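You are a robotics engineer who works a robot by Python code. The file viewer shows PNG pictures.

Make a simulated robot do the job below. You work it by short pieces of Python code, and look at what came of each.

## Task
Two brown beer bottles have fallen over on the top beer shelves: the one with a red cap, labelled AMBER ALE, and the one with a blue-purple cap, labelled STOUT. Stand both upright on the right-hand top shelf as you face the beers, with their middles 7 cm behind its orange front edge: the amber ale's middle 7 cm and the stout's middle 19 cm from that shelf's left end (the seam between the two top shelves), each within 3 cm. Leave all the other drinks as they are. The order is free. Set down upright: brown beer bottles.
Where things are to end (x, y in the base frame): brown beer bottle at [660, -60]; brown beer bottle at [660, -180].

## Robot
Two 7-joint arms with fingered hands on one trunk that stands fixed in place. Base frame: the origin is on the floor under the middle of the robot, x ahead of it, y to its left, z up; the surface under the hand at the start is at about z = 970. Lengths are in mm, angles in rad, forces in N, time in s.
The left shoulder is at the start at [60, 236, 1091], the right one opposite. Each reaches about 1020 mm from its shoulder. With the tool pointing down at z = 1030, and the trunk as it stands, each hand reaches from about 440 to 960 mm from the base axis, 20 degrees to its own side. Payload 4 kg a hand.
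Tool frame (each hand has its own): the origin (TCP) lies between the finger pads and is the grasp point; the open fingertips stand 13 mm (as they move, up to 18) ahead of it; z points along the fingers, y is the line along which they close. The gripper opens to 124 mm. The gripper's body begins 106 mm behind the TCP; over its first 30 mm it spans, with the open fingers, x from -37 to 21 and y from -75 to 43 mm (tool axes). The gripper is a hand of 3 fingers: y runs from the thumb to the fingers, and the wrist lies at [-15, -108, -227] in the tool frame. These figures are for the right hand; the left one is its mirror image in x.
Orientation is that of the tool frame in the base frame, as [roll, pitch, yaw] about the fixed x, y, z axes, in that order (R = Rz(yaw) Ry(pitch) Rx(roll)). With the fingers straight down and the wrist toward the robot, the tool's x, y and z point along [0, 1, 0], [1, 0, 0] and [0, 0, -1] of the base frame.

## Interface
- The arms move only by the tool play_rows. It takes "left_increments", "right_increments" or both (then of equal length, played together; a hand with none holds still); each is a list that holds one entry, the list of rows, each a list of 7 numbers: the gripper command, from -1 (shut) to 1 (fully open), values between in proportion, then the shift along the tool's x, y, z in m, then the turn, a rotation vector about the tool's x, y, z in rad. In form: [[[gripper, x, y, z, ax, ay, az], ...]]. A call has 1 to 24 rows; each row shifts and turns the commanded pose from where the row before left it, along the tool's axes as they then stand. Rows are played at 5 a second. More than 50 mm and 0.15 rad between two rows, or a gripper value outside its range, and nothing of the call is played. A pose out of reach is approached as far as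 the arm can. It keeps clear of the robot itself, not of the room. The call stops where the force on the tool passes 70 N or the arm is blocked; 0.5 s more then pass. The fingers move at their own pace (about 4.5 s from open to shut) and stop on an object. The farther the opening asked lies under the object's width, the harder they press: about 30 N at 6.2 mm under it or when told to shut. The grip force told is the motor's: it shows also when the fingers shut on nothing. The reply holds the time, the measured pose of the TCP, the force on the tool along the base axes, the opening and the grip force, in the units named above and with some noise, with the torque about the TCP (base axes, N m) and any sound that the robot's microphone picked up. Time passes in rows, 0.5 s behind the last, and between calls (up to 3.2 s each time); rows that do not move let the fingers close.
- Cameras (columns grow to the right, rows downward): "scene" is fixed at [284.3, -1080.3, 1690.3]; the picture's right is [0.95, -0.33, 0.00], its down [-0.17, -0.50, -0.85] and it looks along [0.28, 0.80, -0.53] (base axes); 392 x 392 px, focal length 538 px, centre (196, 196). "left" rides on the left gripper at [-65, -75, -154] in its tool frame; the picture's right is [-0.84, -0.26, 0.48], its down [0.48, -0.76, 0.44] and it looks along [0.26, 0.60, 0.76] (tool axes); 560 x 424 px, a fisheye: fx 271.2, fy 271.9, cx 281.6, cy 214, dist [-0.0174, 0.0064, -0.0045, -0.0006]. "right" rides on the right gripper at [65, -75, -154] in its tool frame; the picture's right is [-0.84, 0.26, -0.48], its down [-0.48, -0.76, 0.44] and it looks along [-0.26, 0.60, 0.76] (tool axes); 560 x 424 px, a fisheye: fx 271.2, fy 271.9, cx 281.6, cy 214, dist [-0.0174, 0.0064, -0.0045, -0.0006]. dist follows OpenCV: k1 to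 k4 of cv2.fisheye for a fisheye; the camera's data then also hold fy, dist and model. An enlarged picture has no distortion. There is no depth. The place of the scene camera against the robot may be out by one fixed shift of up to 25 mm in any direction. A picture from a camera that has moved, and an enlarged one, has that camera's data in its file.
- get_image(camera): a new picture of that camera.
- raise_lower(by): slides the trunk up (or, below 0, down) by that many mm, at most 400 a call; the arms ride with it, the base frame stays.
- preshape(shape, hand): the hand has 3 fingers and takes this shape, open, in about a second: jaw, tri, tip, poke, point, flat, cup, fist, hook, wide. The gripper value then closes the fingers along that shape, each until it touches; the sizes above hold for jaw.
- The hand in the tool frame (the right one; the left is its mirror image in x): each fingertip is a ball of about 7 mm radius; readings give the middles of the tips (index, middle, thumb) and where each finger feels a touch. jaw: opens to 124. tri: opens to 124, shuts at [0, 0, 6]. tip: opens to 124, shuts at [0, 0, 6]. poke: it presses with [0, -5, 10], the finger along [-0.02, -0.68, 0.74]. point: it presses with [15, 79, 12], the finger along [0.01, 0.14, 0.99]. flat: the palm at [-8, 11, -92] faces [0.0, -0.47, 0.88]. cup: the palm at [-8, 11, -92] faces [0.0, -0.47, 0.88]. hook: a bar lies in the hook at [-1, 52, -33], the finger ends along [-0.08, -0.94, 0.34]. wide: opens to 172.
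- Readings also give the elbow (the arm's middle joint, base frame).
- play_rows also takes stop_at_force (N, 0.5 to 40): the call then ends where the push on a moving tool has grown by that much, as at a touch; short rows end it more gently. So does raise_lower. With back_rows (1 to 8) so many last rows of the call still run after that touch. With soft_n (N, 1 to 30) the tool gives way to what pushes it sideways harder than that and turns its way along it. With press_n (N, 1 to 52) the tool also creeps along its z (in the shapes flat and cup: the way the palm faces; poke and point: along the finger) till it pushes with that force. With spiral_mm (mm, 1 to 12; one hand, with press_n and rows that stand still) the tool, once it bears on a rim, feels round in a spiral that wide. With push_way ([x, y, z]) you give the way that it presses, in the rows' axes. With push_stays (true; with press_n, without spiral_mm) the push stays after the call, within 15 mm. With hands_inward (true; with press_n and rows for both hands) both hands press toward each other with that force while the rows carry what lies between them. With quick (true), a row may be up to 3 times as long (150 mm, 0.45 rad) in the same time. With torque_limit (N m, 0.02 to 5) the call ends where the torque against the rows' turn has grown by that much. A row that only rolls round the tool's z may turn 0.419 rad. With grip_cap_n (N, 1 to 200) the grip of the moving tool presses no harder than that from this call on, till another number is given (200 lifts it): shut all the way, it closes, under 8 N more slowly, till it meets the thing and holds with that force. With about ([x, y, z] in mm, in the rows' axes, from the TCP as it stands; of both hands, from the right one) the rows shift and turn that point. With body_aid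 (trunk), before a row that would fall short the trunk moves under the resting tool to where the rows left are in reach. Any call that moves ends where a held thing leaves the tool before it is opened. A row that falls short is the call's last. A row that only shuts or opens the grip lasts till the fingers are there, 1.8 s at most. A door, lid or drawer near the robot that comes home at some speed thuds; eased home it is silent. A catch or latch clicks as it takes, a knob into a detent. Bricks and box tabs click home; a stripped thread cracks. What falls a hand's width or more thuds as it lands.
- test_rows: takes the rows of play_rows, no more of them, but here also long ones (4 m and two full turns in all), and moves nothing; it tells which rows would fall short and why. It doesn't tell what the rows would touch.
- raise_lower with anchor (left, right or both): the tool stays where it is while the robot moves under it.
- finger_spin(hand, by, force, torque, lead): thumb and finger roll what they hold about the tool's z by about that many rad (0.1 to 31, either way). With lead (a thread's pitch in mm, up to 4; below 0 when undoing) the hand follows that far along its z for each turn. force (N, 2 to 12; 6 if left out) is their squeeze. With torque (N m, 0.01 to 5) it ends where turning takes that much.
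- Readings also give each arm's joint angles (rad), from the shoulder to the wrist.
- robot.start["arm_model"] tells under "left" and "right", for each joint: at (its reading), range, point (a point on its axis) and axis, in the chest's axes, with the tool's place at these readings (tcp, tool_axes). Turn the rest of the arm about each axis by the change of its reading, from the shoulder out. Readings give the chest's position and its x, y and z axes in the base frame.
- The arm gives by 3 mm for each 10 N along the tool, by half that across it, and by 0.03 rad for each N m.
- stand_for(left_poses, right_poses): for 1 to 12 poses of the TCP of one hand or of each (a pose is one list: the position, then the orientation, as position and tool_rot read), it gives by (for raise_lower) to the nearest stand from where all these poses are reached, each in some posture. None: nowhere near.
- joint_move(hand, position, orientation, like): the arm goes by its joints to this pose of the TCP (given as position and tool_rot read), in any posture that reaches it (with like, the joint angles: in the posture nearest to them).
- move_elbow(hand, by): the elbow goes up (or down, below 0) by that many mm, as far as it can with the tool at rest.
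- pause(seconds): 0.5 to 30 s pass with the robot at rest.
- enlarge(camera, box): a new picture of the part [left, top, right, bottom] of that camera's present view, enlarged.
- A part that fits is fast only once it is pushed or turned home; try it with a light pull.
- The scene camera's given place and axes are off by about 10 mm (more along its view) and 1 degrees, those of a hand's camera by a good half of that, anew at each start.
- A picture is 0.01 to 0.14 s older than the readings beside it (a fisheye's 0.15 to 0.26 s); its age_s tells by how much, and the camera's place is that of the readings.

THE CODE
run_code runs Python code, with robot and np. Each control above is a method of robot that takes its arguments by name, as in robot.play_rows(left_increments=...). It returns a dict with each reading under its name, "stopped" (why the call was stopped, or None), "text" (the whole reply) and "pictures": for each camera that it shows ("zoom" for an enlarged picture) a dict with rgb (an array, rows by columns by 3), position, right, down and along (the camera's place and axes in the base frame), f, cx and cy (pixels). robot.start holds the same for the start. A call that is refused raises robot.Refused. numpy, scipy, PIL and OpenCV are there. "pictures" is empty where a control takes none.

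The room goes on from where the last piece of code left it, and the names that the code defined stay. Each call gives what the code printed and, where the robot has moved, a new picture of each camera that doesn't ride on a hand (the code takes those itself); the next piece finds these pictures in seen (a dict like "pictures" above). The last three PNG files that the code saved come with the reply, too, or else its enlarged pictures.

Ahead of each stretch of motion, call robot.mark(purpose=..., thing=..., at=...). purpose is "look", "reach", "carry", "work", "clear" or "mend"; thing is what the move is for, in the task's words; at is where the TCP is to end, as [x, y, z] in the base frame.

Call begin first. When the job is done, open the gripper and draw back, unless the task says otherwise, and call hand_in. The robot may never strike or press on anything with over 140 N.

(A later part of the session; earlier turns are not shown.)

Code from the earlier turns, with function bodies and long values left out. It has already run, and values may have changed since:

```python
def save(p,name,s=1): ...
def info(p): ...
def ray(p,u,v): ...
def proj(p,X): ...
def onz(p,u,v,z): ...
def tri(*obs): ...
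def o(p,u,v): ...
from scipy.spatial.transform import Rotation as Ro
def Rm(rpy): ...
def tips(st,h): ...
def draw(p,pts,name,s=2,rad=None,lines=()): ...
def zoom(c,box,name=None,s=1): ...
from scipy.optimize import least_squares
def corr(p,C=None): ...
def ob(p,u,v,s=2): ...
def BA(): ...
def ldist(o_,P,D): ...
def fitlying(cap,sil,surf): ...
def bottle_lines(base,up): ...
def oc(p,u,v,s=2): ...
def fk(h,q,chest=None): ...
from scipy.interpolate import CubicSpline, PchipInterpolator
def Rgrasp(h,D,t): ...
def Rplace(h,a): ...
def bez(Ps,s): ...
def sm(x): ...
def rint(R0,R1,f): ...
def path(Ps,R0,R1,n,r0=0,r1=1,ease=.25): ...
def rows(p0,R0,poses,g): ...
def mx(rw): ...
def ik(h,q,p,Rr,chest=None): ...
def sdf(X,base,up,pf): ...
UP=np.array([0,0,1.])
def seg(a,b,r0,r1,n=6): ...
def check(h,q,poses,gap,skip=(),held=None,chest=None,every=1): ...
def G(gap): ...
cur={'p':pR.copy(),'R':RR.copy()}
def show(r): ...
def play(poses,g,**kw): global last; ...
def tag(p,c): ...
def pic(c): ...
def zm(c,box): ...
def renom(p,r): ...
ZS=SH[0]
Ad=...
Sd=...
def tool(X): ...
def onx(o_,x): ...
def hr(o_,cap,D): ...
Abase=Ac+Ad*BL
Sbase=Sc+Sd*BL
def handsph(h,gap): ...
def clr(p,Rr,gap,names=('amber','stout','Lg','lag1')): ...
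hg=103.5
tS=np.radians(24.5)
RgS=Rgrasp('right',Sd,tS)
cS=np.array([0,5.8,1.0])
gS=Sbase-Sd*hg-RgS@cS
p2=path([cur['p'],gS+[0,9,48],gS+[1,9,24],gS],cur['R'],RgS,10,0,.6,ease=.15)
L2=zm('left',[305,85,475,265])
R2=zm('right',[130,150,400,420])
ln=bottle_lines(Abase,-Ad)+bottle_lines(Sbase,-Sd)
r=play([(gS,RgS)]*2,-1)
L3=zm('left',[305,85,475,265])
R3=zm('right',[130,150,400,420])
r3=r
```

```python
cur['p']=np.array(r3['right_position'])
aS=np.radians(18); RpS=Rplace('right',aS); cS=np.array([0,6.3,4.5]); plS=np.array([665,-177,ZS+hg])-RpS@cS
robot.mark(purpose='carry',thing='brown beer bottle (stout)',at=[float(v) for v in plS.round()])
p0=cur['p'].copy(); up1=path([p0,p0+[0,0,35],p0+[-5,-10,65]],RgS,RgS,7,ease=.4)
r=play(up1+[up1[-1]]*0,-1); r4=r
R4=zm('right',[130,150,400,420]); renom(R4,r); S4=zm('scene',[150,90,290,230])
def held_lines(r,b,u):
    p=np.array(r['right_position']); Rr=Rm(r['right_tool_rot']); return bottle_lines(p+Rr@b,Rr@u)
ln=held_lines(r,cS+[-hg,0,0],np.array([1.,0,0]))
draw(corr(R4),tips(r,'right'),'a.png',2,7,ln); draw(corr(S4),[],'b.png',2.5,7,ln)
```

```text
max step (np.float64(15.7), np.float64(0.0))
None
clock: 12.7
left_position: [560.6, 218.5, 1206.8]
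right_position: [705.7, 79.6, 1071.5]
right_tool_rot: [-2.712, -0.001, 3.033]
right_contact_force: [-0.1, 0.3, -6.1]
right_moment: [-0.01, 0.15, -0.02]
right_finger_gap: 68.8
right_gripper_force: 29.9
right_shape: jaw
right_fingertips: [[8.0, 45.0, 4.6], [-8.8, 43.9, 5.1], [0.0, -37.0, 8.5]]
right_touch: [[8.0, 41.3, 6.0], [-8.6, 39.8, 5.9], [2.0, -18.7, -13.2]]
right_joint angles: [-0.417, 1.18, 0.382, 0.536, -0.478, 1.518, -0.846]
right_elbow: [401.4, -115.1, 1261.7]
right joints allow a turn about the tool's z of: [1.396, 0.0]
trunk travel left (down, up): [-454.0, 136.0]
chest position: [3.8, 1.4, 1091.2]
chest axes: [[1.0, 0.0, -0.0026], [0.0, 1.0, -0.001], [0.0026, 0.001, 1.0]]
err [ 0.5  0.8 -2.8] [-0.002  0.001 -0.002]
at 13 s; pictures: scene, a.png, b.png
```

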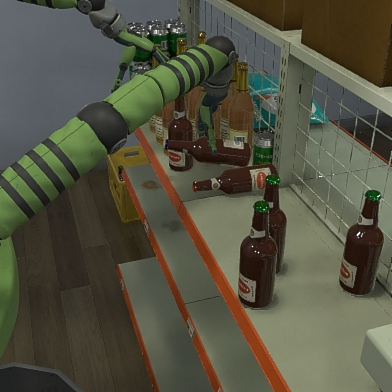

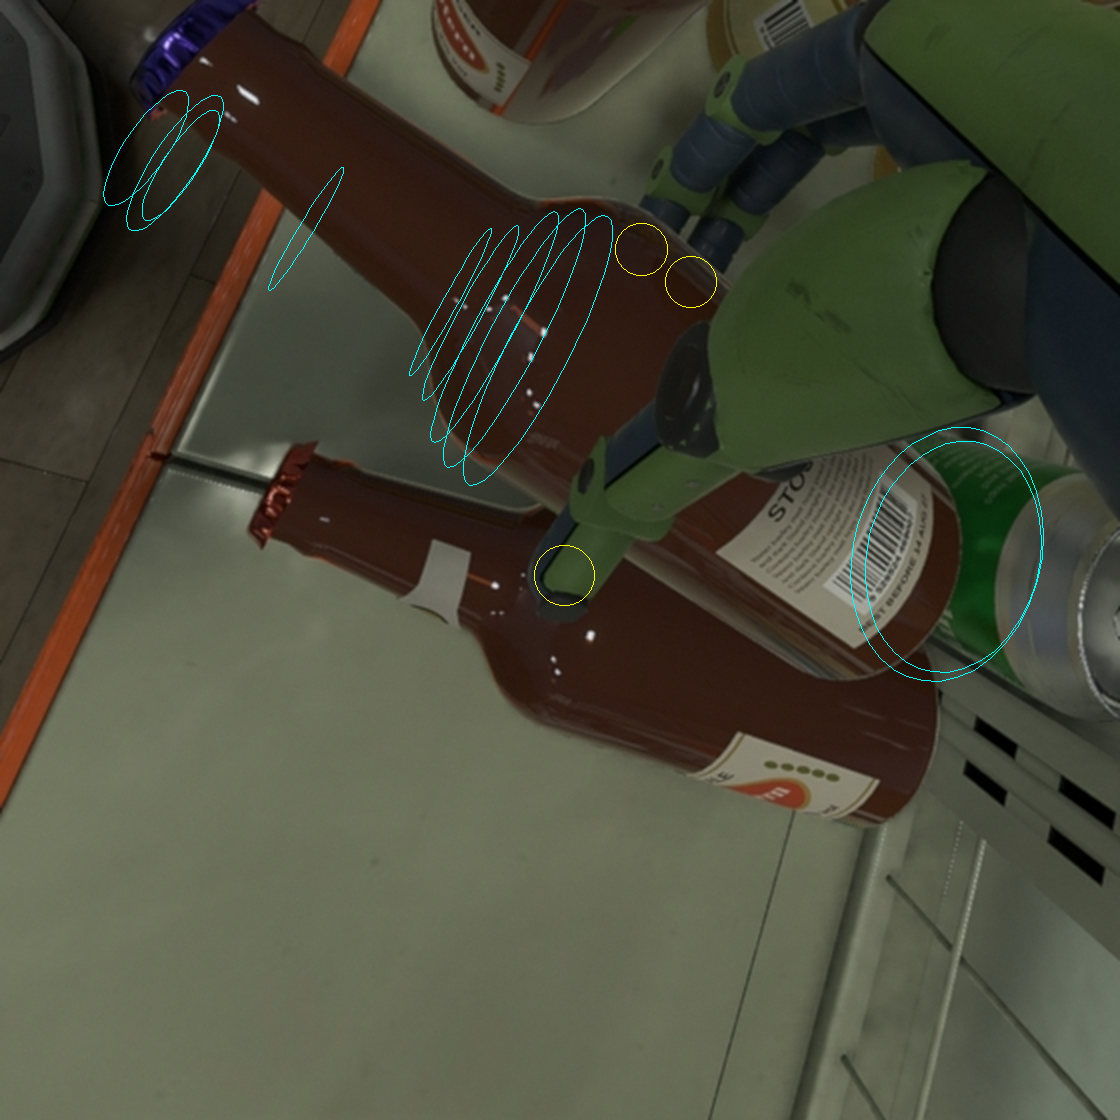

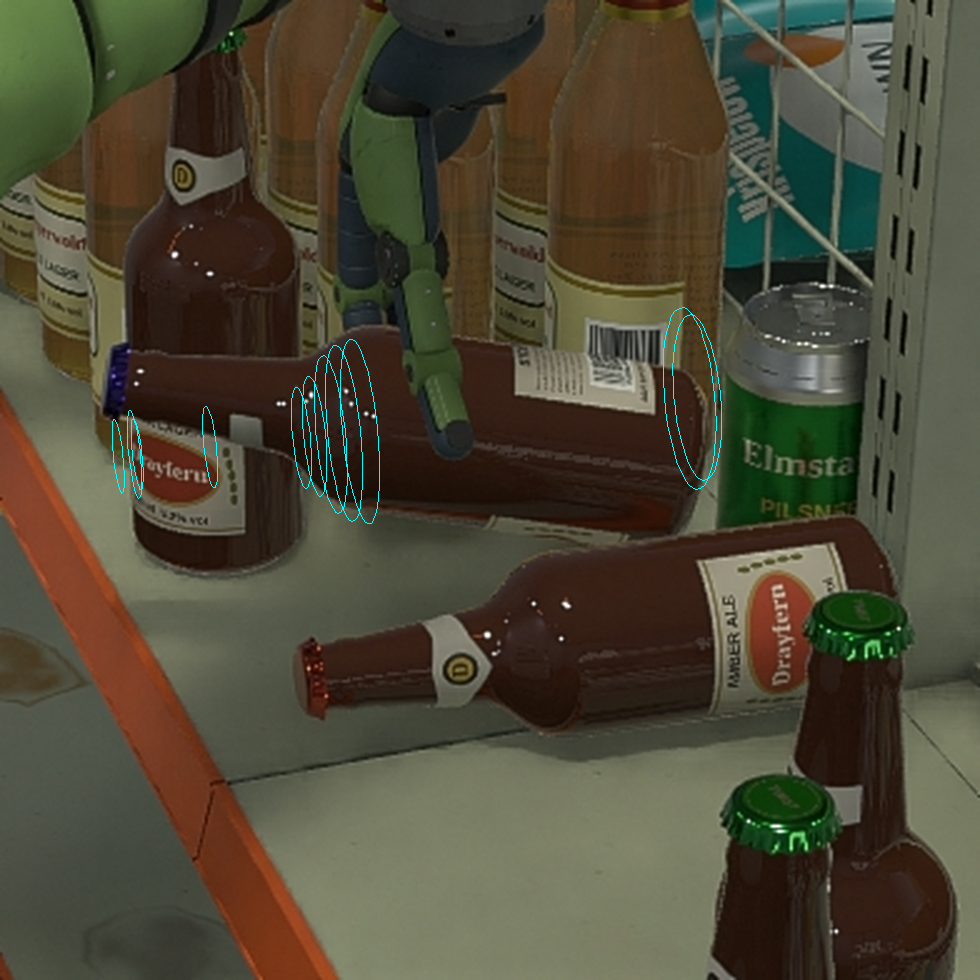

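```python
def fitheld(r,sil,neck,cap,x0):
    p=np.array(r['right_position']); Rr=Rm(r['right_tool_rot'])
    def un(x):
        u=np.array([1,x[3],x[4]]); u/=np.linalg.norm(u); c=np.array([0,x[1],x[2]]); return c-u*x[0],u
    def res(x):
        b,u=un(x); B=p+Rr@b; U=Rr@u; out=[abs(ldist(o_,B,U))-34.2 for o_ in sil]
        for o_ in neck: out.append(ldist(o_,B,U))
        for o_,hh in cap:
            a,d=ray(corr(o_[0]),o_[1],o_[2]); v=B+U*hh-a; out+=list(v-d*(v@d))
        return out
    s=least_squares(res,x0); print(s.x.round(3),s.fun.round(1)); return un(s.x)
bS,uS=fitheld(r4,[ob(R4,480,465),ob(R4,640,570),ob(R4,780,660),ob(R4,660,229),ob(R4,725,276),ob(S4,400,517,2.5),ob(S4,560,538,2.5),ob(S4,480,339,2.5),ob(S4,640,362,2.5)],[],[(ob(S4,108,380,2.5),219),(ob(R4,205,57),213)],[103,6,5,0,-.2])
def upright(Rp,u):
    U=Rp@u; ax=np.cross(U,UP); return Ro.from_rotvec(ax/np.linalg.norm(ax)*np.arccos(U@UP)).as_matrix()@Rp
RpS2=upright(RpS,uS); plS=np.array([665,-177,ZS])-RpS2@bS; print(plS,RpS2.round(2))
p0=cur['p']
p3=path([p0,p0+[-10,-20,95],[680,-10,1200],plS+[0,25,120],plS+[0,0,25]],RgS,RpS2,24,ease=.15)
q=check('right',np.array(r4['right_joint angles']),p3,69,skip=('stout',),held=(bS,uS),every=2)
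print(mx(rows(p0,RgS,p3,-1)),robot.test_rows(right_increments=[rows(p0,RgS,p3,-1)])['text'])
```

```text
[99.725  7.766  4.703  0.065 -0.24 ] [-0.4  0.1  0.1 -1.1  1.   0.5  0.1  0.1  0.2 -0.5  0.1 -0.1  0.4 -0.1 -0.1]
[ 658.18902612 -171.02686319 1069.80091687] [[ 0.2   0.32  0.93]
 [ 0.13 -0.95  0.29]
 [ 0.97  0.06 -0.23]]
0 [ 705.   78. 1077.] [-0.41  1.18  0.39  0.52 -0.47  1.52 -0.84] e0.0 elb [ 403. -118. 1258.] [(0, 'bot', 'amber'), (13, 'bot', 'can'), (19, 'fing', 'Lg')]
2 [ 703.   73. 1096.] [-0.35  1.06  0.41  0.71 -0.42  1.37 -0.71] e0.0 elb [ 396. -161. 1293.] [(7, 'bot', 'amber'), (15, 'bot', 'can'), (34, 'fing', 'Lg')]
4 [ 698.   59. 1125.] [-0.24  0.86  0.43  1.   -0.34  1.09 -0.52] e0.0 elb [ 371. -227. 1341.] [(25, 'bot', 'amber'), (30, 'bot', 'can'), (48, 'bot', 'Lg')]
6 [ 693.   39. 1148.] [-0.14  0.68  0.43  1.27 -0.25  0.8  -0.35] e0.0 elb [ 333. -281. 1378.] [(45, 'bot', 'amber'), (50, 'bot', 'Lg'), (62, 'bot', 'can')]
8 [ 687.   13. 1164.] [-0.05  0.53  0.42  1.51 -0.16  0.51 -0.22] e0.0 elb [ 288. -321. 1407.] [(64, 'bot', 'amber'), (68, 'bot', 'Lg'), (86, 'bot', 'back')]
10 [ 681.  -16. 1173.] [ 0.03  0.39  0.41  1.73 -0.05  0.22 -0.11] e0.0 elb [ 245. -347. 1427.] [(83, 'bot', 'amber'), (101, 'bot', 'Lg'), (102, 'bot', 'back')]
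12 [ 676.  -48. 1176.] [ 0.12  0.29  0.43  1.93  0.06 -0.07  0.  ] e0.0 elb [ 209. -363. 1438.] [(101, 'bot', 'amber'), (115, 'bot', 'shelf'), (119, 'bot', 'back')]
14 [ 670.  -82. 1172.] [ 0.17  0.24  0.44  2.1   0.15 -0.36  0.13] e0.0 elb [ 188. -370. 1444.] [(95, 'bot', 'A'), (105, 'bot', 'shelf'), (117, 'bot', 'amber')]
16 [ 665. -113. 1161.] [ 0.19  0.23  0.43  2.24  0.27 -0.66  0.26] e0.0 elb [ 185. -372. 1444.] [(70, 'bot', 'A'), (89, 'fing', 'A'), (89, 'bot', 'shelf')]
18 [ 661. -142. 1142.] [ 0.18  0.29  0.44  2.33  0.4  -0.96  0.4 ] e0.0 elb [ 206. -371. 1436.] [(55, 'bot', 'A'), (64, 'fing', 'A'), (69, 'bot', 'shelf')]
20 [ 659. -163. 1116.] [ 0.15  0.4   0.45  2.37  0.56 -1.25  0.56] e0.0 elb [ 248. -366. 1418.] [(42, 'fing', 'A'), (44, 'bot', 'shelf'), (50, 'bot', 'A')]
22 [ 658. -170. 1097.] [ 0.12  0.49  0.46  2.36  0.65 -1.4   0.67] e0.0 elb [ 278. -359. 1401.] [(27, 'bot', 'shelf'), (34, 'fing', 'A'), (51, 'bot', 'A')]
23 [ 658. -171. 1095.] [ 0.12  0.5   0.46  2.36  0.66 -1.42  0.68] e0.0 elb [ 282. -358. 1399.] [(25, 'bot', 'shelf'), (34, 'fing', 'A'), (51, 'bot', 'A')]
(np.float64(17.1), np.float64(0.15)) every row is in reach
right fingertips at the last pose, as now bent (base frame): [[677.0, -210.0, 1101.0], [674.0, -211.0, 1084.0], [653.0, -133.0, 1087.0]]
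at 13 s; pictures: scene
```

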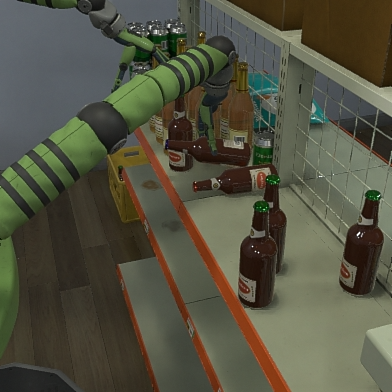

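```python
def trap(n,i0,i1,ra,rb):
    t=np.arange(n)+.5; v=np.clip(np.minimum((t-i0)/ra,(i1-t)/rb),0,1); return np.cumsum(v)/v.sum()
n=24; fr=trap(n,1.5,24,4,3.5)*0.88
kn=[0,2,4,7,11,15,20,24]
P=np.array([p0,p0+[-3,1,17],p0+[-10,-2,50],[688,55,1160],[682,10,1182],[674,-50,1180],[664,-120,1155],[660,-148,1135]])
cs=CubicSpline(kn,P,bc_type='clamped')
rv=Ro.from_matrix(RgS.T@RpS2).as_rotvec(); print(RgS@rv,np.linalg.norm(rv))
p3=[(cs(i+1),rint(RgS,RpS2,fr[i])) for i in range(n)]
q=check('right',np.array(r4['right_joint angles']),p3,69,skip=('stout',),held=(bS,uS),every=2)
u2=np.array([1,.2,-.7]);u2/=np.linalg.norm(u2)
q=check('right',np.array(r4['right_joint angles']),p3,69,skip=('stout',),held=(np.array([0,7,4])-100*u2,u2),every=2)
print([(-Rr[2]).round(2) for p,Rr in p3[::3]])
print(mx(rows(p0,RgS,p3,-1)),robot.test_rows(right_increments=[rows(p0,RgS,p3,-1)])['text'])
```

```text
[ 1.9033864  -0.37855994 -2.33571674] 3.036735108447129
0 [ 704.   79. 1079.] [-0.43  1.21  0.38  0.47 -0.48  1.56 -0.86] e0.0 elb [ 403. -109. 1252.] [(3, 'bot', 'amber'), (13, 'bot', 'can'), (17, 'fing', 'Lg')]
2 [ 699.   79. 1108.] [-0.44  1.18  0.39  0.44 -0.47  1.58 -0.84] e0.0 elb [ 398. -110. 1263.] [(20, 'bot', 'can'), (24, 'fing', 'Lg'), (24, 'bot', 'amber')]
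4 [ 692.   72. 1139.] [-0.37  1.01  0.41  0.68 -0.41  1.42 -0.68] e0.0 elb [ 386. -162. 1309.] [(31, 'bot', 'can'), (43, 'fing', 'Lg'), (45, 'bot', 'Lg')]
6 [ 688.   55. 1160.] [-0.25  0.82  0.43  0.99 -0.33  1.13 -0.49] e0.0 elb [ 359. -231. 1355.] [(52, 'bot', 'can'), (57, 'bot', 'Lg'), (60, 'bot', 'amber')]
8 [ 685.   34. 1174.] [-0.15  0.65  0.43  1.25 -0.24  0.85 -0.34] e0.0 elb [ 323. -283. 1387.] [(61, 'bot', 'Lg'), (72, 'bot', 'amber'), (79, 'bot', 'can')]
10 [ 682.   10. 1182.] [-0.06  0.5   0.42  1.49 -0.15  0.56 -0.22] e0.0 elb [ 281. -321. 1412.] [(79, 'bot', 'Lg'), (83, 'bot', 'amber'), (91, 'bot', 'back')]
12 [ 678.  -19. 1184.] [ 0.03  0.38  0.42  1.71 -0.04  0.27 -0.12] e0.0 elb [ 240. -347. 1429.] [(94, 'bot', 'amber'), (104, 'bot', 'back'), (108, 'bot', 'Lg')]
14 [ 674.  -50. 1180.] [ 0.14  0.29  0.46  1.91  0.06 -0.02 -0.03] e0.0 elb [ 209. -366. 1437.] [(106, 'bot', 'amber'), (119, 'bot', 'back'), (120, 'bot', 'shelf')]
16 [ 670.  -80. 1172.] [ 0.22  0.24  0.49  2.08  0.13 -0.31  0.1 ] e0.0 elb [ 189. -374. 1442.] [(95, 'bot', 'A'), (106, 'bot', 'shelf'), (117, 'bot', 'amber')]
18 [ 666. -108. 1162.] [ 0.23  0.23  0.48  2.22  0.24 -0.6   0.22] e0.0 elb [ 186. -376. 1442.] [(74, 'bot', 'A'), (91, 'bot', 'shelf'), (95, 'palm', 'A')]
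20 [ 662. -131. 1148.] [ 0.22  0.28  0.49  2.31  0.39 -0.9   0.34] e0.0 elb [ 202. -375. 1436.] [(62, 'bot', 'A'), (72, 'fing', 'A'), (75, 'bot', 'shelf')]
22 [ 660. -146. 1137.] [ 0.21  0.32  0.49  2.35  0.46 -1.06  0.42] e0.0 elb [ 219. -374. 1430.] [(56, 'bot', 'A'), (62, 'fing', 'A'), (63, 'bot', 'shelf')]
23 [ 660. -148. 1135.] [ 0.21  0.33  0.49  2.35  0.47 -1.08  0.43] e0.0 elb [ 221. -374. 1428.] [(55, 'bot', 'A'), (60, 'fing', 'A'), (62, 'bot', 'shelf')]
0 [ 704.   79. 1079.] [-0.43  1.21  0.38  0.47 -0.48  1.56 -0.86] e0.0 elb [ 403. -109. 1252.] [(0, 'bot', 'amber'), (17, 'fing', 'Lg'), (22, 'bot', 'Lg')]
2 [ 699.   79. 1108.] [-0.44  1.18  0.39  0.44 -0.47  1.58 -0.84] e0.0 elb [ 398. -110. 1263.] [(0, 'bot', 'amber'), (24, 'fing', 'Lg'), (29, 'bot', 'can')]
4 [ 692.   72. 1139.] [-0.37  1.01  0.41  0.68 -0.41  1.42 -0.68] e0.0 elb [ 386. -162. 1309.] [(21, 'bot', 'amber'), (36, 'bot', 'Lg'), (41, 'bot', 'can')]
6 [ 688.   55. 1160.] [-0.25  0.82  0.43  0.99 -0.33  1.13 -0.49] e0.0 elb [ 359. -231. 1355.] [(35, 'bot', 'amber'), (51, 'bot', 'Lg'), (60, 'bot', 'can')]
8 [ 685.   34. 1174.] [-0.15  0.65  0.43  1.25 -0.24  0.85 -0.34] e0.0 elb [ 323. -283. 1387.] [(46, 'bot', 'amber'), (77, 'bot', 'Lg'), (82, 'bot', 'can')]
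10 [ 682.   10. 1182.] [-0.06  0.5   0.42  1.49 -0.15  0.56 -0.22] e0.0 elb [ 281. -321. 1412.] [(54, 'bot', 'amber'), (104, 'bot', 'can'), (104, 'bot', 'back')]
12 [ 678.  -19. 1184.] [ 0.03  0.38  0.42  1.71 -0.04  0.27 -0.12] e0.0 elb [ 240. -347. 1429.] [(63, 'bot', 'amber'), (113, 'bot', 'shelf'), (114, 'bot', 'back')]
14 [ 674.  -50. 1180.] [ 0.14  0.29  0.46  1.91  0.06 -0.02 -0.03] e0.0 elb [ 209. -366. 1437.] [(73, 'bot', 'amber'), (107, 'bot', 'shelf'), (124, 'bot', 'back')]
16 [ 670.  -80. 1172.] [ 0.22  0.24  0.49  2.08  0.13 -0.31  0.1 ] e0.0 elb [ 189. -374. 1442.] [(83, 'bot', 'amber'), (99, 'bot', 'shelf'), (120, 'bot', 'A')]
18 [ 666. -108. 1162.] [ 0.23  0.23  0.48  2.22  0.24 -0.6   0.22] e0.0 elb [ 186. -376. 1442.] [(88, 'bot', 'shelf'), (93, 'bot', 'amber'), (95, 'palm', 'A')]
20 [ 662. -131. 1148.] [ 0.22  0.28  0.49  2.31  0.39 -0.9   0.34] e0.0 elb [ 202. -375. 1436.] [(72, 'fing', 'A'), (75, 'bot', 'shelf'), (85, 'palm', 'A')]
22 [ 660. -146. 1137.] [ 0.21  0.32  0.49  2.35  0.46 -1.06  0.42] e0.0 elb [ 219. -374. 1430.] [(62, 'fing', 'A'), (63, 'bot', 'shelf'), (81, 'bot', 'A')]
23 [ 660. -148. 1135.] [ 0.21  0.33  0.49  2.35  0.47 -1.08  0.43] e0.0 elb [ 221. -374. 1428.] [(60, 'fing', 'A'), (61, 'bot', 'shelf'), (80, 'bot', 'A')]
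[array([-0.  ,  0.41,  0.91]), array([0.  , 0.35, 0.94]), array([-0.03,  0.11,  0.99]), array([-0.15, -0.13,  0.98]), array([-0.33, -0.31,  0.89]), array([-0.53, -0.4 ,  0.74]), array([-0.73, -0.39,  0.56]), array([-0.88, -0.28,  0.39])]
(np.float64(17.3), np.float64(0.142)) every row is in reach
right fingertips at the last pose, as now bent (base frame): [[690.0, -177.0, 1148.0], [686.0, -183.0, 1132.0], [644.0, -115.0, 1120.0]]
at 13 s; pictures: scene
```

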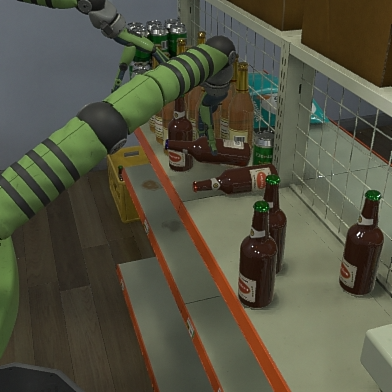

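```python
robot.mark(purpose='carry',thing='brown beer bottle (stout)',at=[float(v) for v in plS.round()])
r=play(p3,-1); r5=r
R5=zm('right',[110,110,400,400]); renom(R5,r); S5=zm('scene',[150,100,320,270]); L5=zm('left',[400,20,560,200]); renom(L5,r)
ln=held_lines(r,bS,uS)
draw(corr(R5),tips(r,'right'),'a.png',2,7,ln); draw(corr(S5),[],'b.png',2.5,7,ln); draw(corr(L5),[],'c.png',2,7,ln)
```

```text
max step (np.float64(17.3), np.float64(0.142))
None
clock: 19.1
left_position: [559.6, 218.6, 1207.3]
right_position: [658.6, -147.4, 1132.2]
right_tool_rot: [2.549, -1.121, 1.171]
right_contact_force: [-0.3, 0.6, -7.8]
right_moment: [0.03, 0.05, -0.02]
right_finger_gap: 66.8
right_gripper_force: 29.6
right_shape: jaw
right_fingertips: [[7.4, 42.4, 4.4], [-9.2, 40.7, 5.1], [-1.0, -39.4, 7.2]]
right_touch: [[8.2, 38.7, 5.6], [-8.5, 36.9, 5.8], [3.3, -19.0, -13.9]]
right_joint angles: [0.157, 0.318, 0.436, 2.367, 0.466, -1.08, 0.461]
right_elbow: [217.3, -367.3, 1433.3]
right joints allow a turn about the tool's z of: [5.236, -4.014]
trunk travel left (down, up): [-454.0, 136.0]
chest position: [2.5, -0.4, 1090.2]
chest axes: [[1.0, 0.0, -0.0019], [0.0, 1.0, 0.0], [0.0019, 0.0, 1.0]]
err [-1.4  0.6 -2.8] [0. 0. 0.]
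at 19 s; pictures: scene, a.png, b.png, c.png
```

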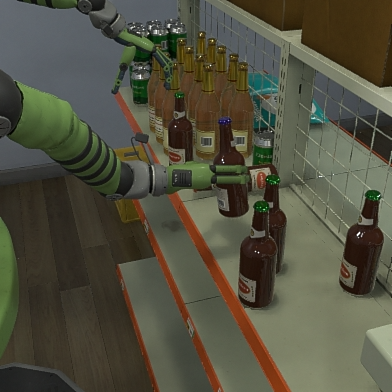

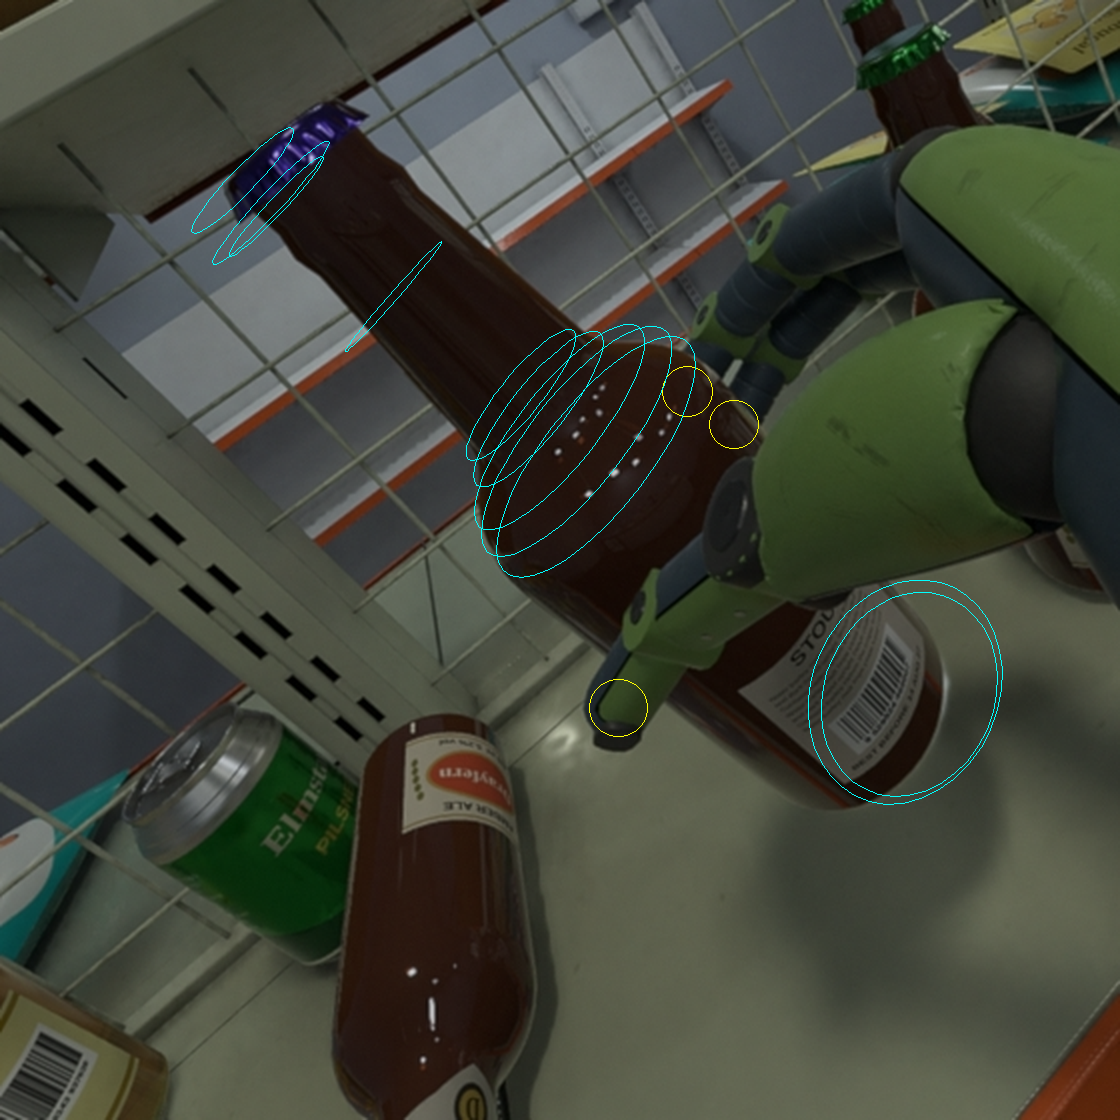

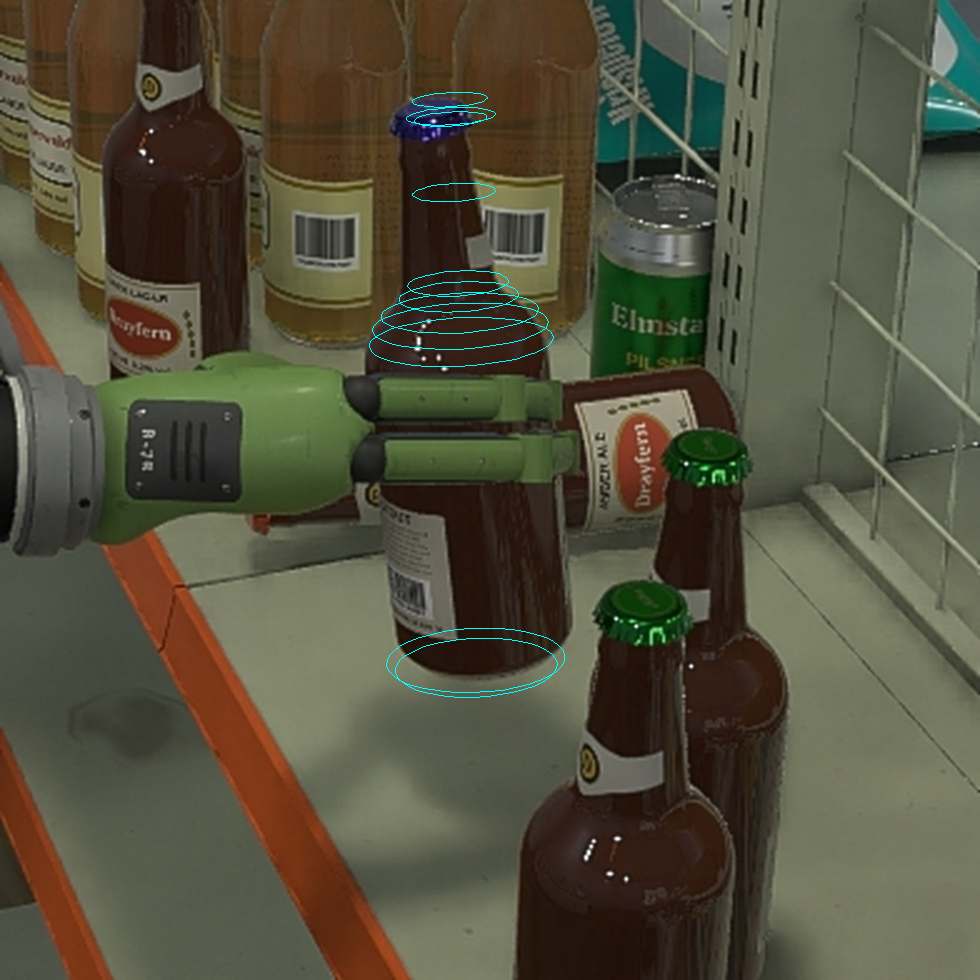

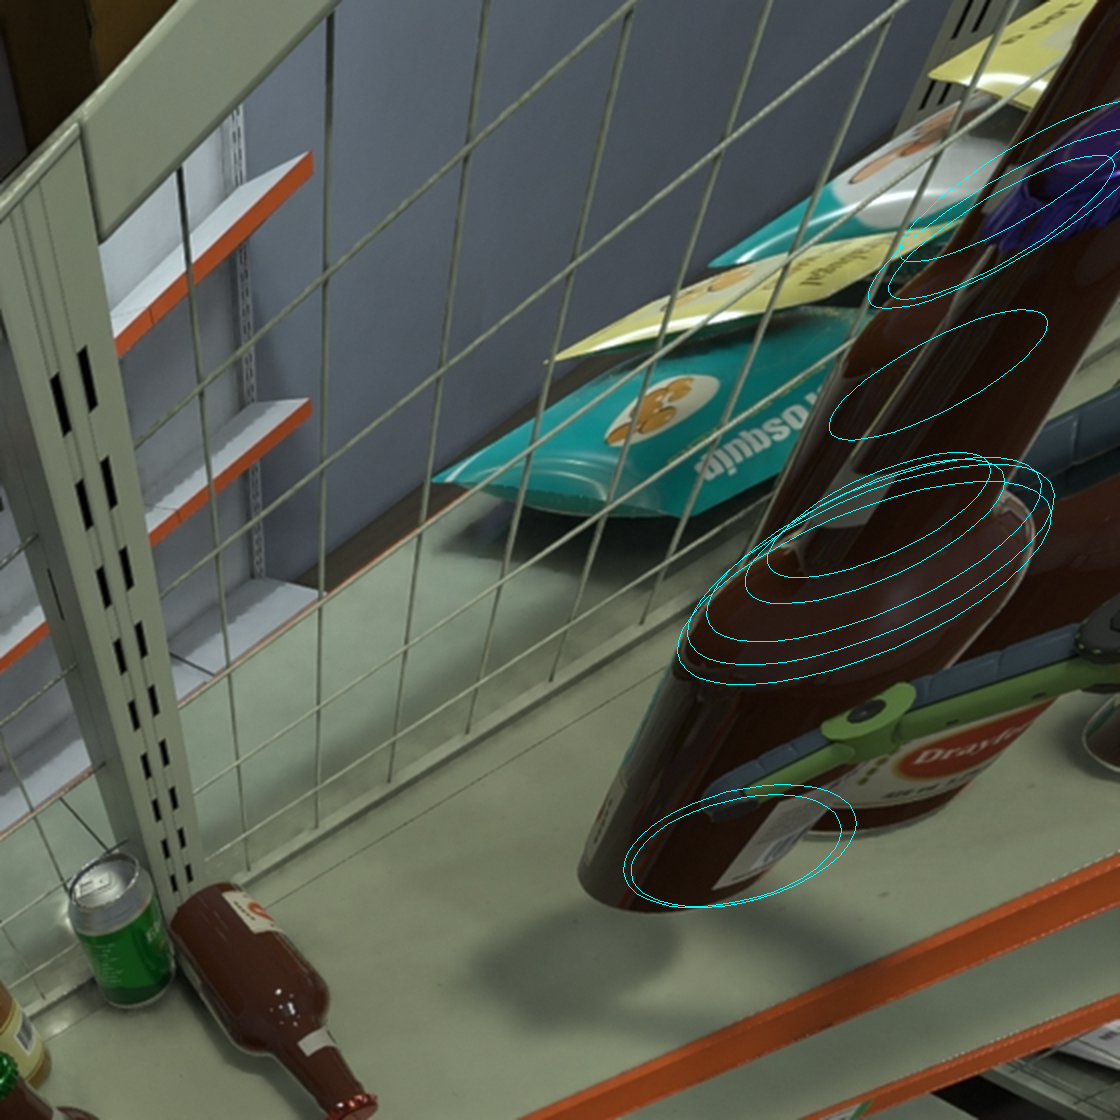

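```python
bS,uS=fitheld(r5,[ob(R5,530,597),ob(R5,590,645),ob(R5,690,727),ob(R5,770,783),ob(R5,740,403),ob(R5,765,438),ob(R5,900,605),ob(R5,930,645),ob(S5,380,500,2.5),ob(S5,393,620,2.5),ob(S5,557,490,2.5),ob(S5,570,615,2.5),ob(L5,640,735),ob(L5,590,846),ob(L5,990,627)],[],[(ob(S5,431,110,2.5),219),(ob(R5,302,168),213)],[103,6,5,0,-.2])
print(bS,uS,'world up',Rm(r5['right_tool_rot'])@uS)
ln=held_lines(r5,bS,uS)
def bright(p,g=.6): q=dict(p); q['rgb']=(255*(p['rgb']/255.)**g); return q
draw(bright(corr(R5)),[],'a.png',2,7,ln); draw(corr(S5),[],'b.png',2.5,7,ln); draw(corr(L5),[],'c.png',2,7,ln+bottle_lines(Abase,-Ad))
```

```text
[98.412  4.374  7.315  0.115 -0.402] [-0.7 -0.7 -0.4 -2.1 -0.1 -0.8 -1.4 -2.2 -0.7 -0.4 -0.9 -0.  -0.5 -1.3  0.7 -0.3  0.  -0.2 -0.  -0.7  0.2]
[-90.7877549   -6.03652368  43.84034411] [ 0.92252815  0.10578786 -0.37114786] world up [-0.08261534  0.11160532  0.99031256]
at 19 s; pictures: a.png, b.png, c.png
```

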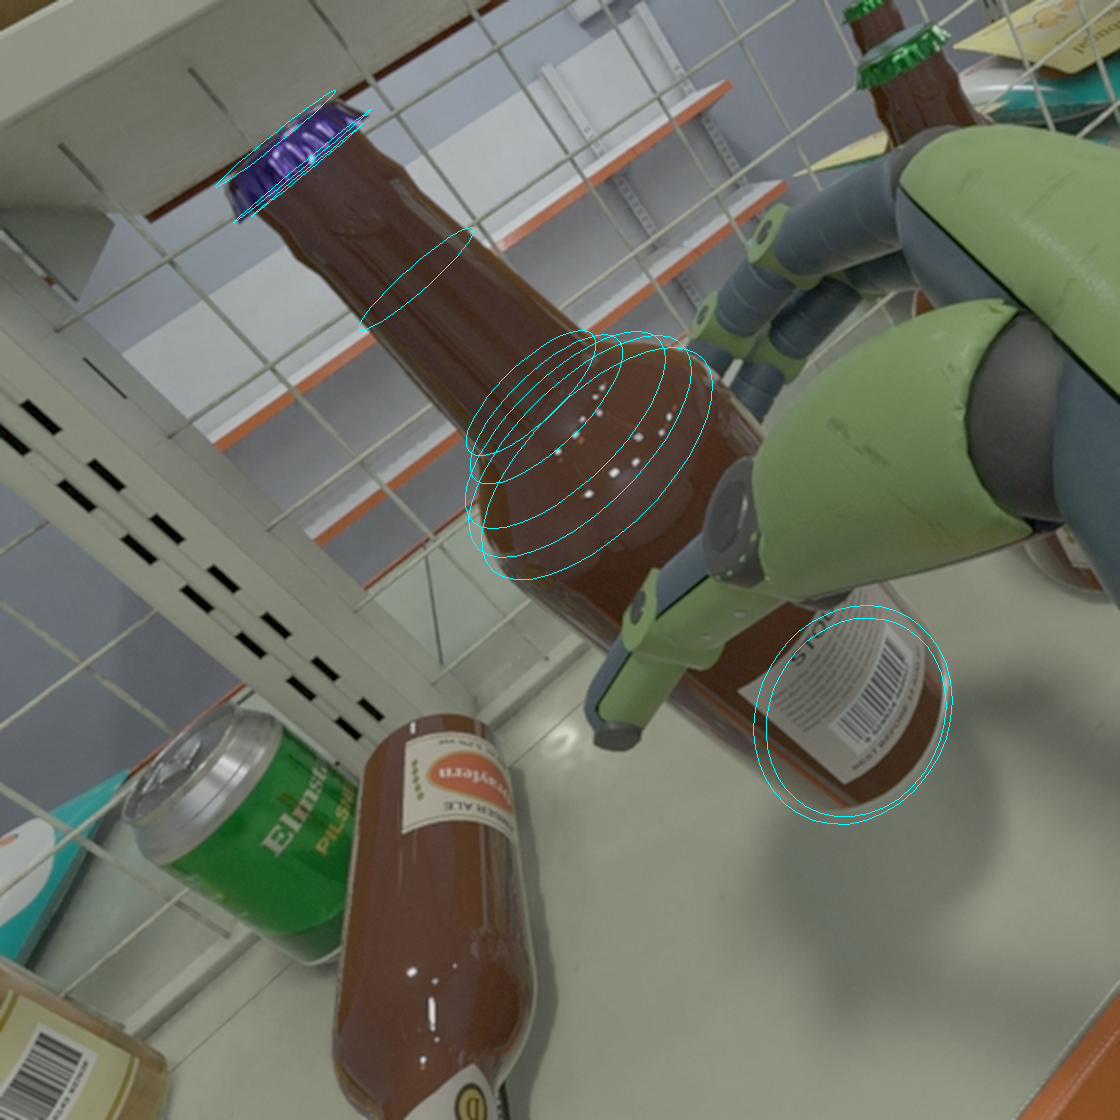

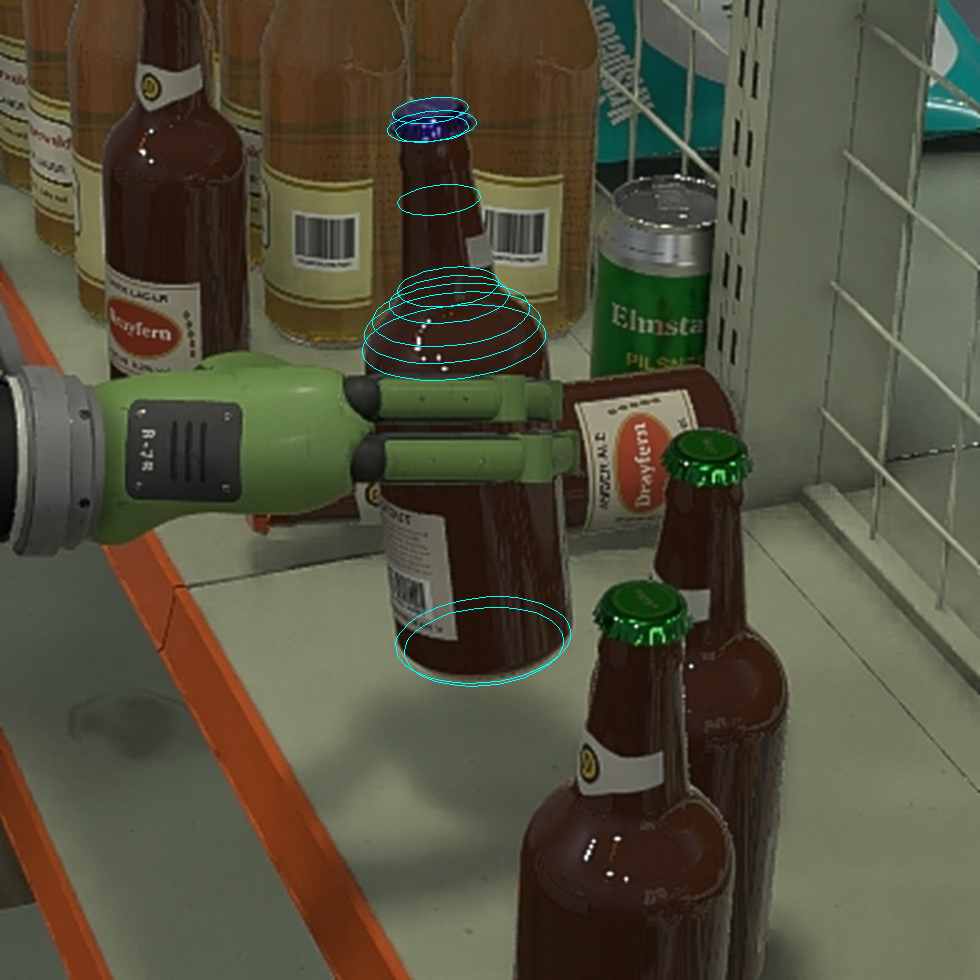

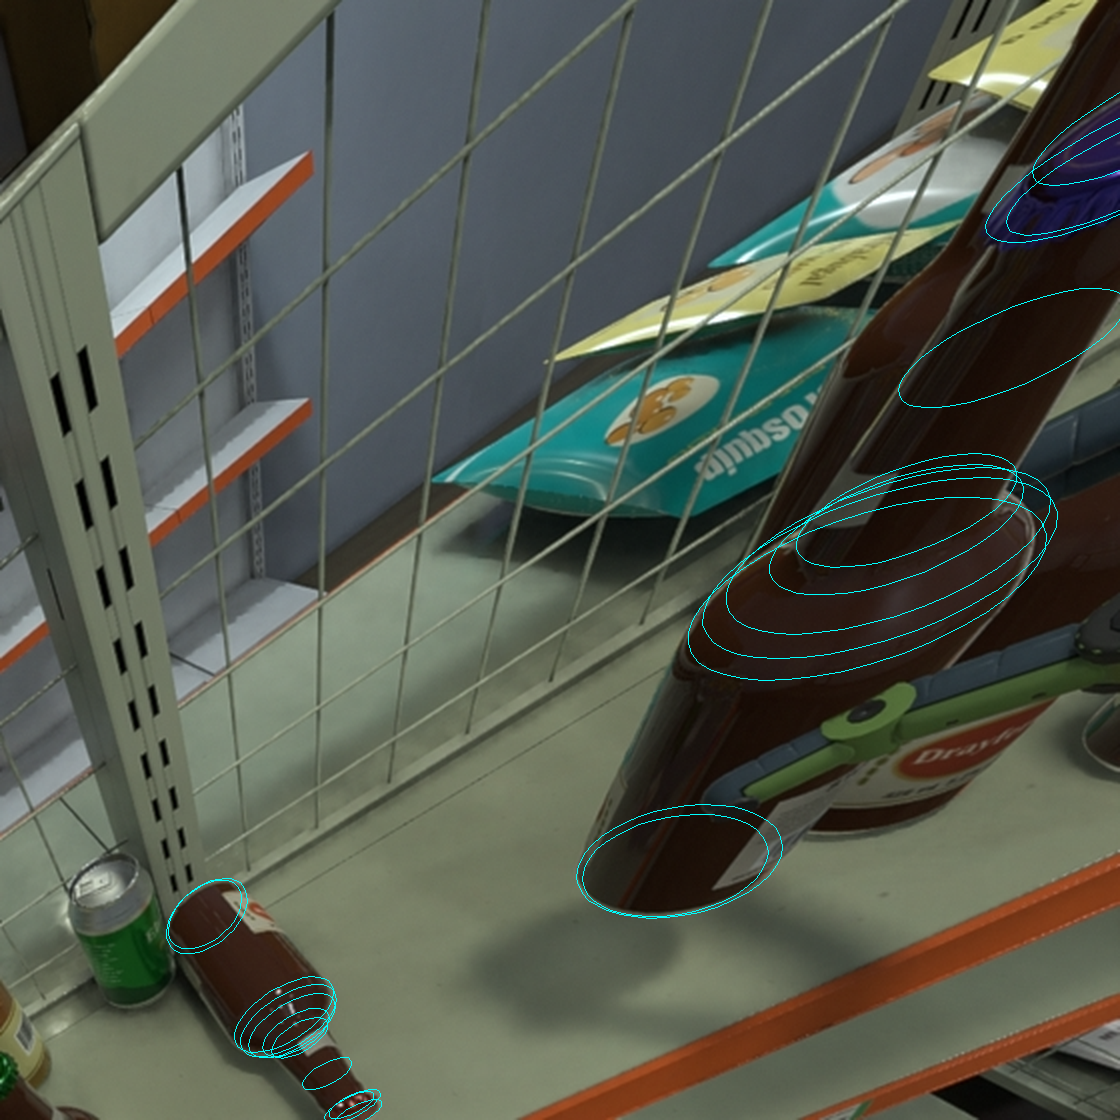

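```python
RpS2=upright(Rplace('right',np.radians(20)),uS); TS=np.array([665,-177,ZS]); plS=TS-RpS2@bS; print(plS)
p0=cur['p']; p4=path([p0,plS+[0,3,45],plS+[0,0,15]],cur['R'],RpS2,7,ease=.3)
q=check('right',np.array(r5['right_joint angles']),p4,69,skip=('stout',),held=(bS,uS),every=2)
robot.mark(purpose='carry',thing='brown beer bottle (stout)',at=[float(v) for v in plS.round()])
r=play(p4,-1); r6=r
R6=zm('right',[110,110,400,400]); renom(R6,r); S6=zm('scene',[150,110,320,280])
ln=held_lines(r,bS,uS)
draw(bright(corr(R6)),[],'a.png',2,7,ln); draw(corr(S6),[],'b.png',2.5,7,ln)
print(Rm(r['right_tool_rot'])@uS, np.array(r['right_position'])+Rm(r['right_tool_rot'])@bS)
```

```text
[ 656.99626955 -175.126247   1070.13729001]
0 [ 660. -150. 1133.] [ 0.16  0.33  0.43  2.35  0.48 -1.08  0.45] e0.0 elb [ 221. -368. 1431.] [(59, 'fing', 'A'), (60, 'bot', 'shelf'), (66, 'bot', 'A')]
2 [ 658. -164. 1118.] [ 0.14  0.35  0.43  2.36  0.57 -1.15  0.48] e0.0 elb [ 231. -366. 1427.] [(42, 'fing', 'A'), (46, 'bot', 'shelf'), (56, 'bot', 'A')]
4 [ 657. -173. 1096.] [ 0.12  0.41  0.43  2.36  0.67 -1.24  0.51] e0.0 elb [ 251. -362. 1418.] [(26, 'bot', 'shelf'), (30, 'fing', 'A'), (51, 'bot', 'A')]
6 [ 657. -175. 1085.] [ 0.11  0.44  0.44  2.35  0.72 -1.28  0.53] e0.0 elb [ 263. -358. 1412.] [(15, 'bot', 'shelf'), (30, 'fing', 'A'), (51, 'bot', 'A')]
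max step (np.float64(11.9), np.float64(0.06))
None
clock: 20.9
left_position: [559.7, 218.6, 1207.3]
right_position: [655.9, -175.4, 1083.8]
right_tool_rot: [2.86, -1.175, 0.63]
right_contact_force: [-0.1, -0.3, -7.1]
right_moment: [0.04, 0.09, 0.0]
right_finger_gap: 66.7
right_gripper_force: 29.6
right_shape: jaw
right_fingertips: [[8.6, 42.5, 6.3], [-9.2, 40.7, 5.1], [-0.6, -39.3, 7.2]]
right_touch: [[8.1, 38.7, 5.8], [-10.0, 36.9, 6.6], [2.4, -19.6, -14.1]]
right_joint angles: [0.105, 0.442, 0.433, 2.361, 0.723, -1.293, 0.534]
right_elbow: [261.4, -359.8, 1408.7]
right joints allow a turn about the tool's z of: [5.236, -6.283]
trunk travel left (down, up): [-454.0, 136.0]
chest position: [2.7, -0.4, 1090.2]
chest axes: [[1.0, 0.0, -0.002], [0.0, 1.0, 0.0], [0.002, 0.0, 1.0]]
err [-1.1 -0.3 -1.3] [-0.001 -0.001 -0.   ]
[-0.0012293   0.00097921  0.99999876] [ 664.02680442 -177.37515645  983.14769929]
at 21 s; pictures: scene, a.png, b.png
```

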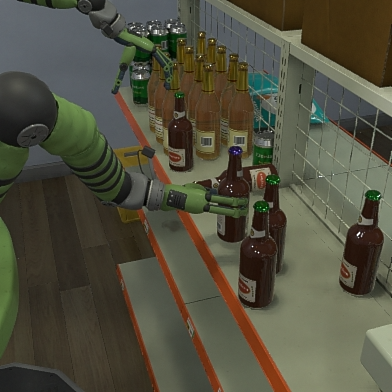

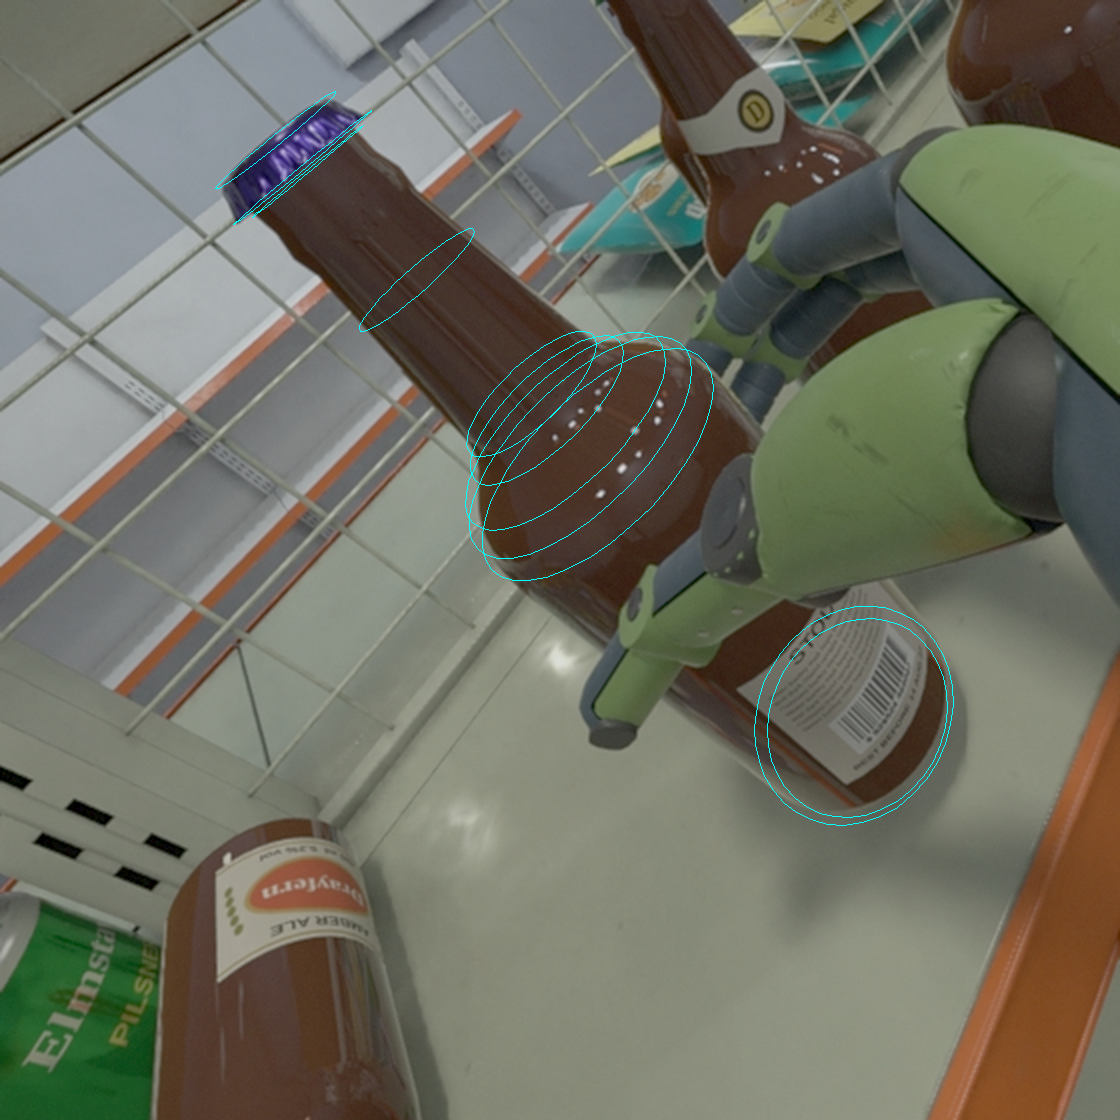

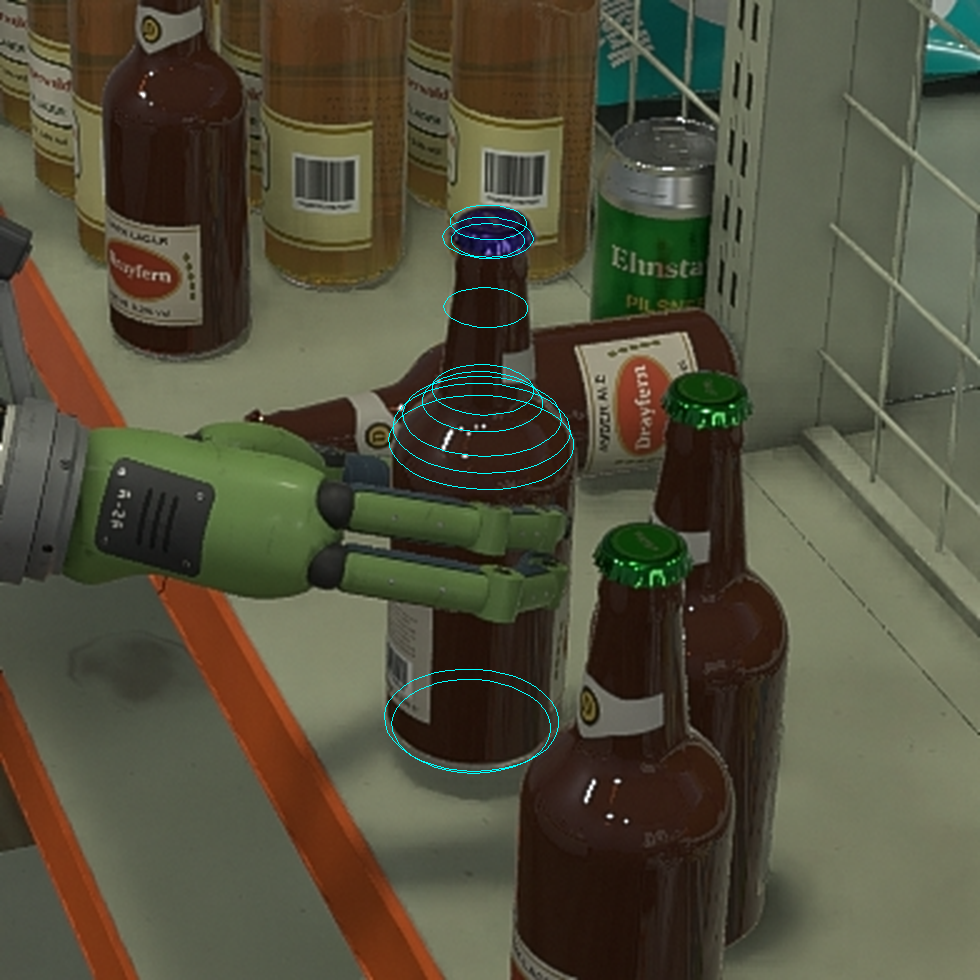

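```python
p0=cur['p'].copy(); dz=np.cumsum([4,4,3,2,2,2,2,2,2,2])
r=play([(p0-[0,0,d],RpS2) for d in dz],-1,stop_at_force=6); r7=r
print(Rm(r['right_tool_rot'])@uS, np.array(r['right_position'])+Rm(r['right_tool_rot'])@bS)
R7=zm('right',[110,110,400,400]); renom(R7,r); draw(bright(corr(R7)),[],'a.png',1.5,7,held_lines(r,bS,uS))
```

```text
max step (np.float64(4.0), np.float64(0.0))
stopped in row 7 (right hand): the force on the tool changed by as much as was asked; the commanded pose now lies on the row's line, as far along as the tool got
clock: 22.8
left_position: [559.7, 218.9, 1207.1]
right_position: [655.8, -175.2, 1070.3]
right_tool_rot: [2.858, -1.173, 0.634]
right_contact_force: [-0.3, 0.9, -2.5]
right_moment: [-0.04, 0.01, 0.02]
right_finger_gap: 66.2
right_gripper_force: 30.1
right_shape: jaw
right_fingertips: [[8.6, 42.5, 6.3], [-9.1, 40.4, 5.3], [-0.6, -39.3, 7.2]]
right_touch: [[8.7, 39.0, 6.1], [-8.7, 36.5, 5.5], [4.8, -21.0, -14.4]]
right_joint angles: [0.103, 0.473, 0.421, 2.367, 0.7, -1.316, 0.553]
right_elbow: [273.4, -355.9, 1406.4]
right joints allow a turn about the tool's z of: [6.109, -6.283]
trunk travel left (down, up): [-454.0, 136.0]
chest position: [2.4, -0.2, 1090.1]
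chest axes: [[1.0, 0.0001, -0.0017], [-0.0001, 1.0, -0.0002], [0.0017, 0.0002, 1.0]]
stopped in row 7 (right hand): the force on the tool changed by as much as was asked; the commanded pose now lies on the row's line, as far along as the tool got
err [-1.2 -0.1 10.2] [-0.003 -0.     0.002]
[-0.00007628  0.00278295  0.99999612] [ 663.8147728  -177.33945913  969.64207452]
at 23 s; pictures: scene, a.png
```

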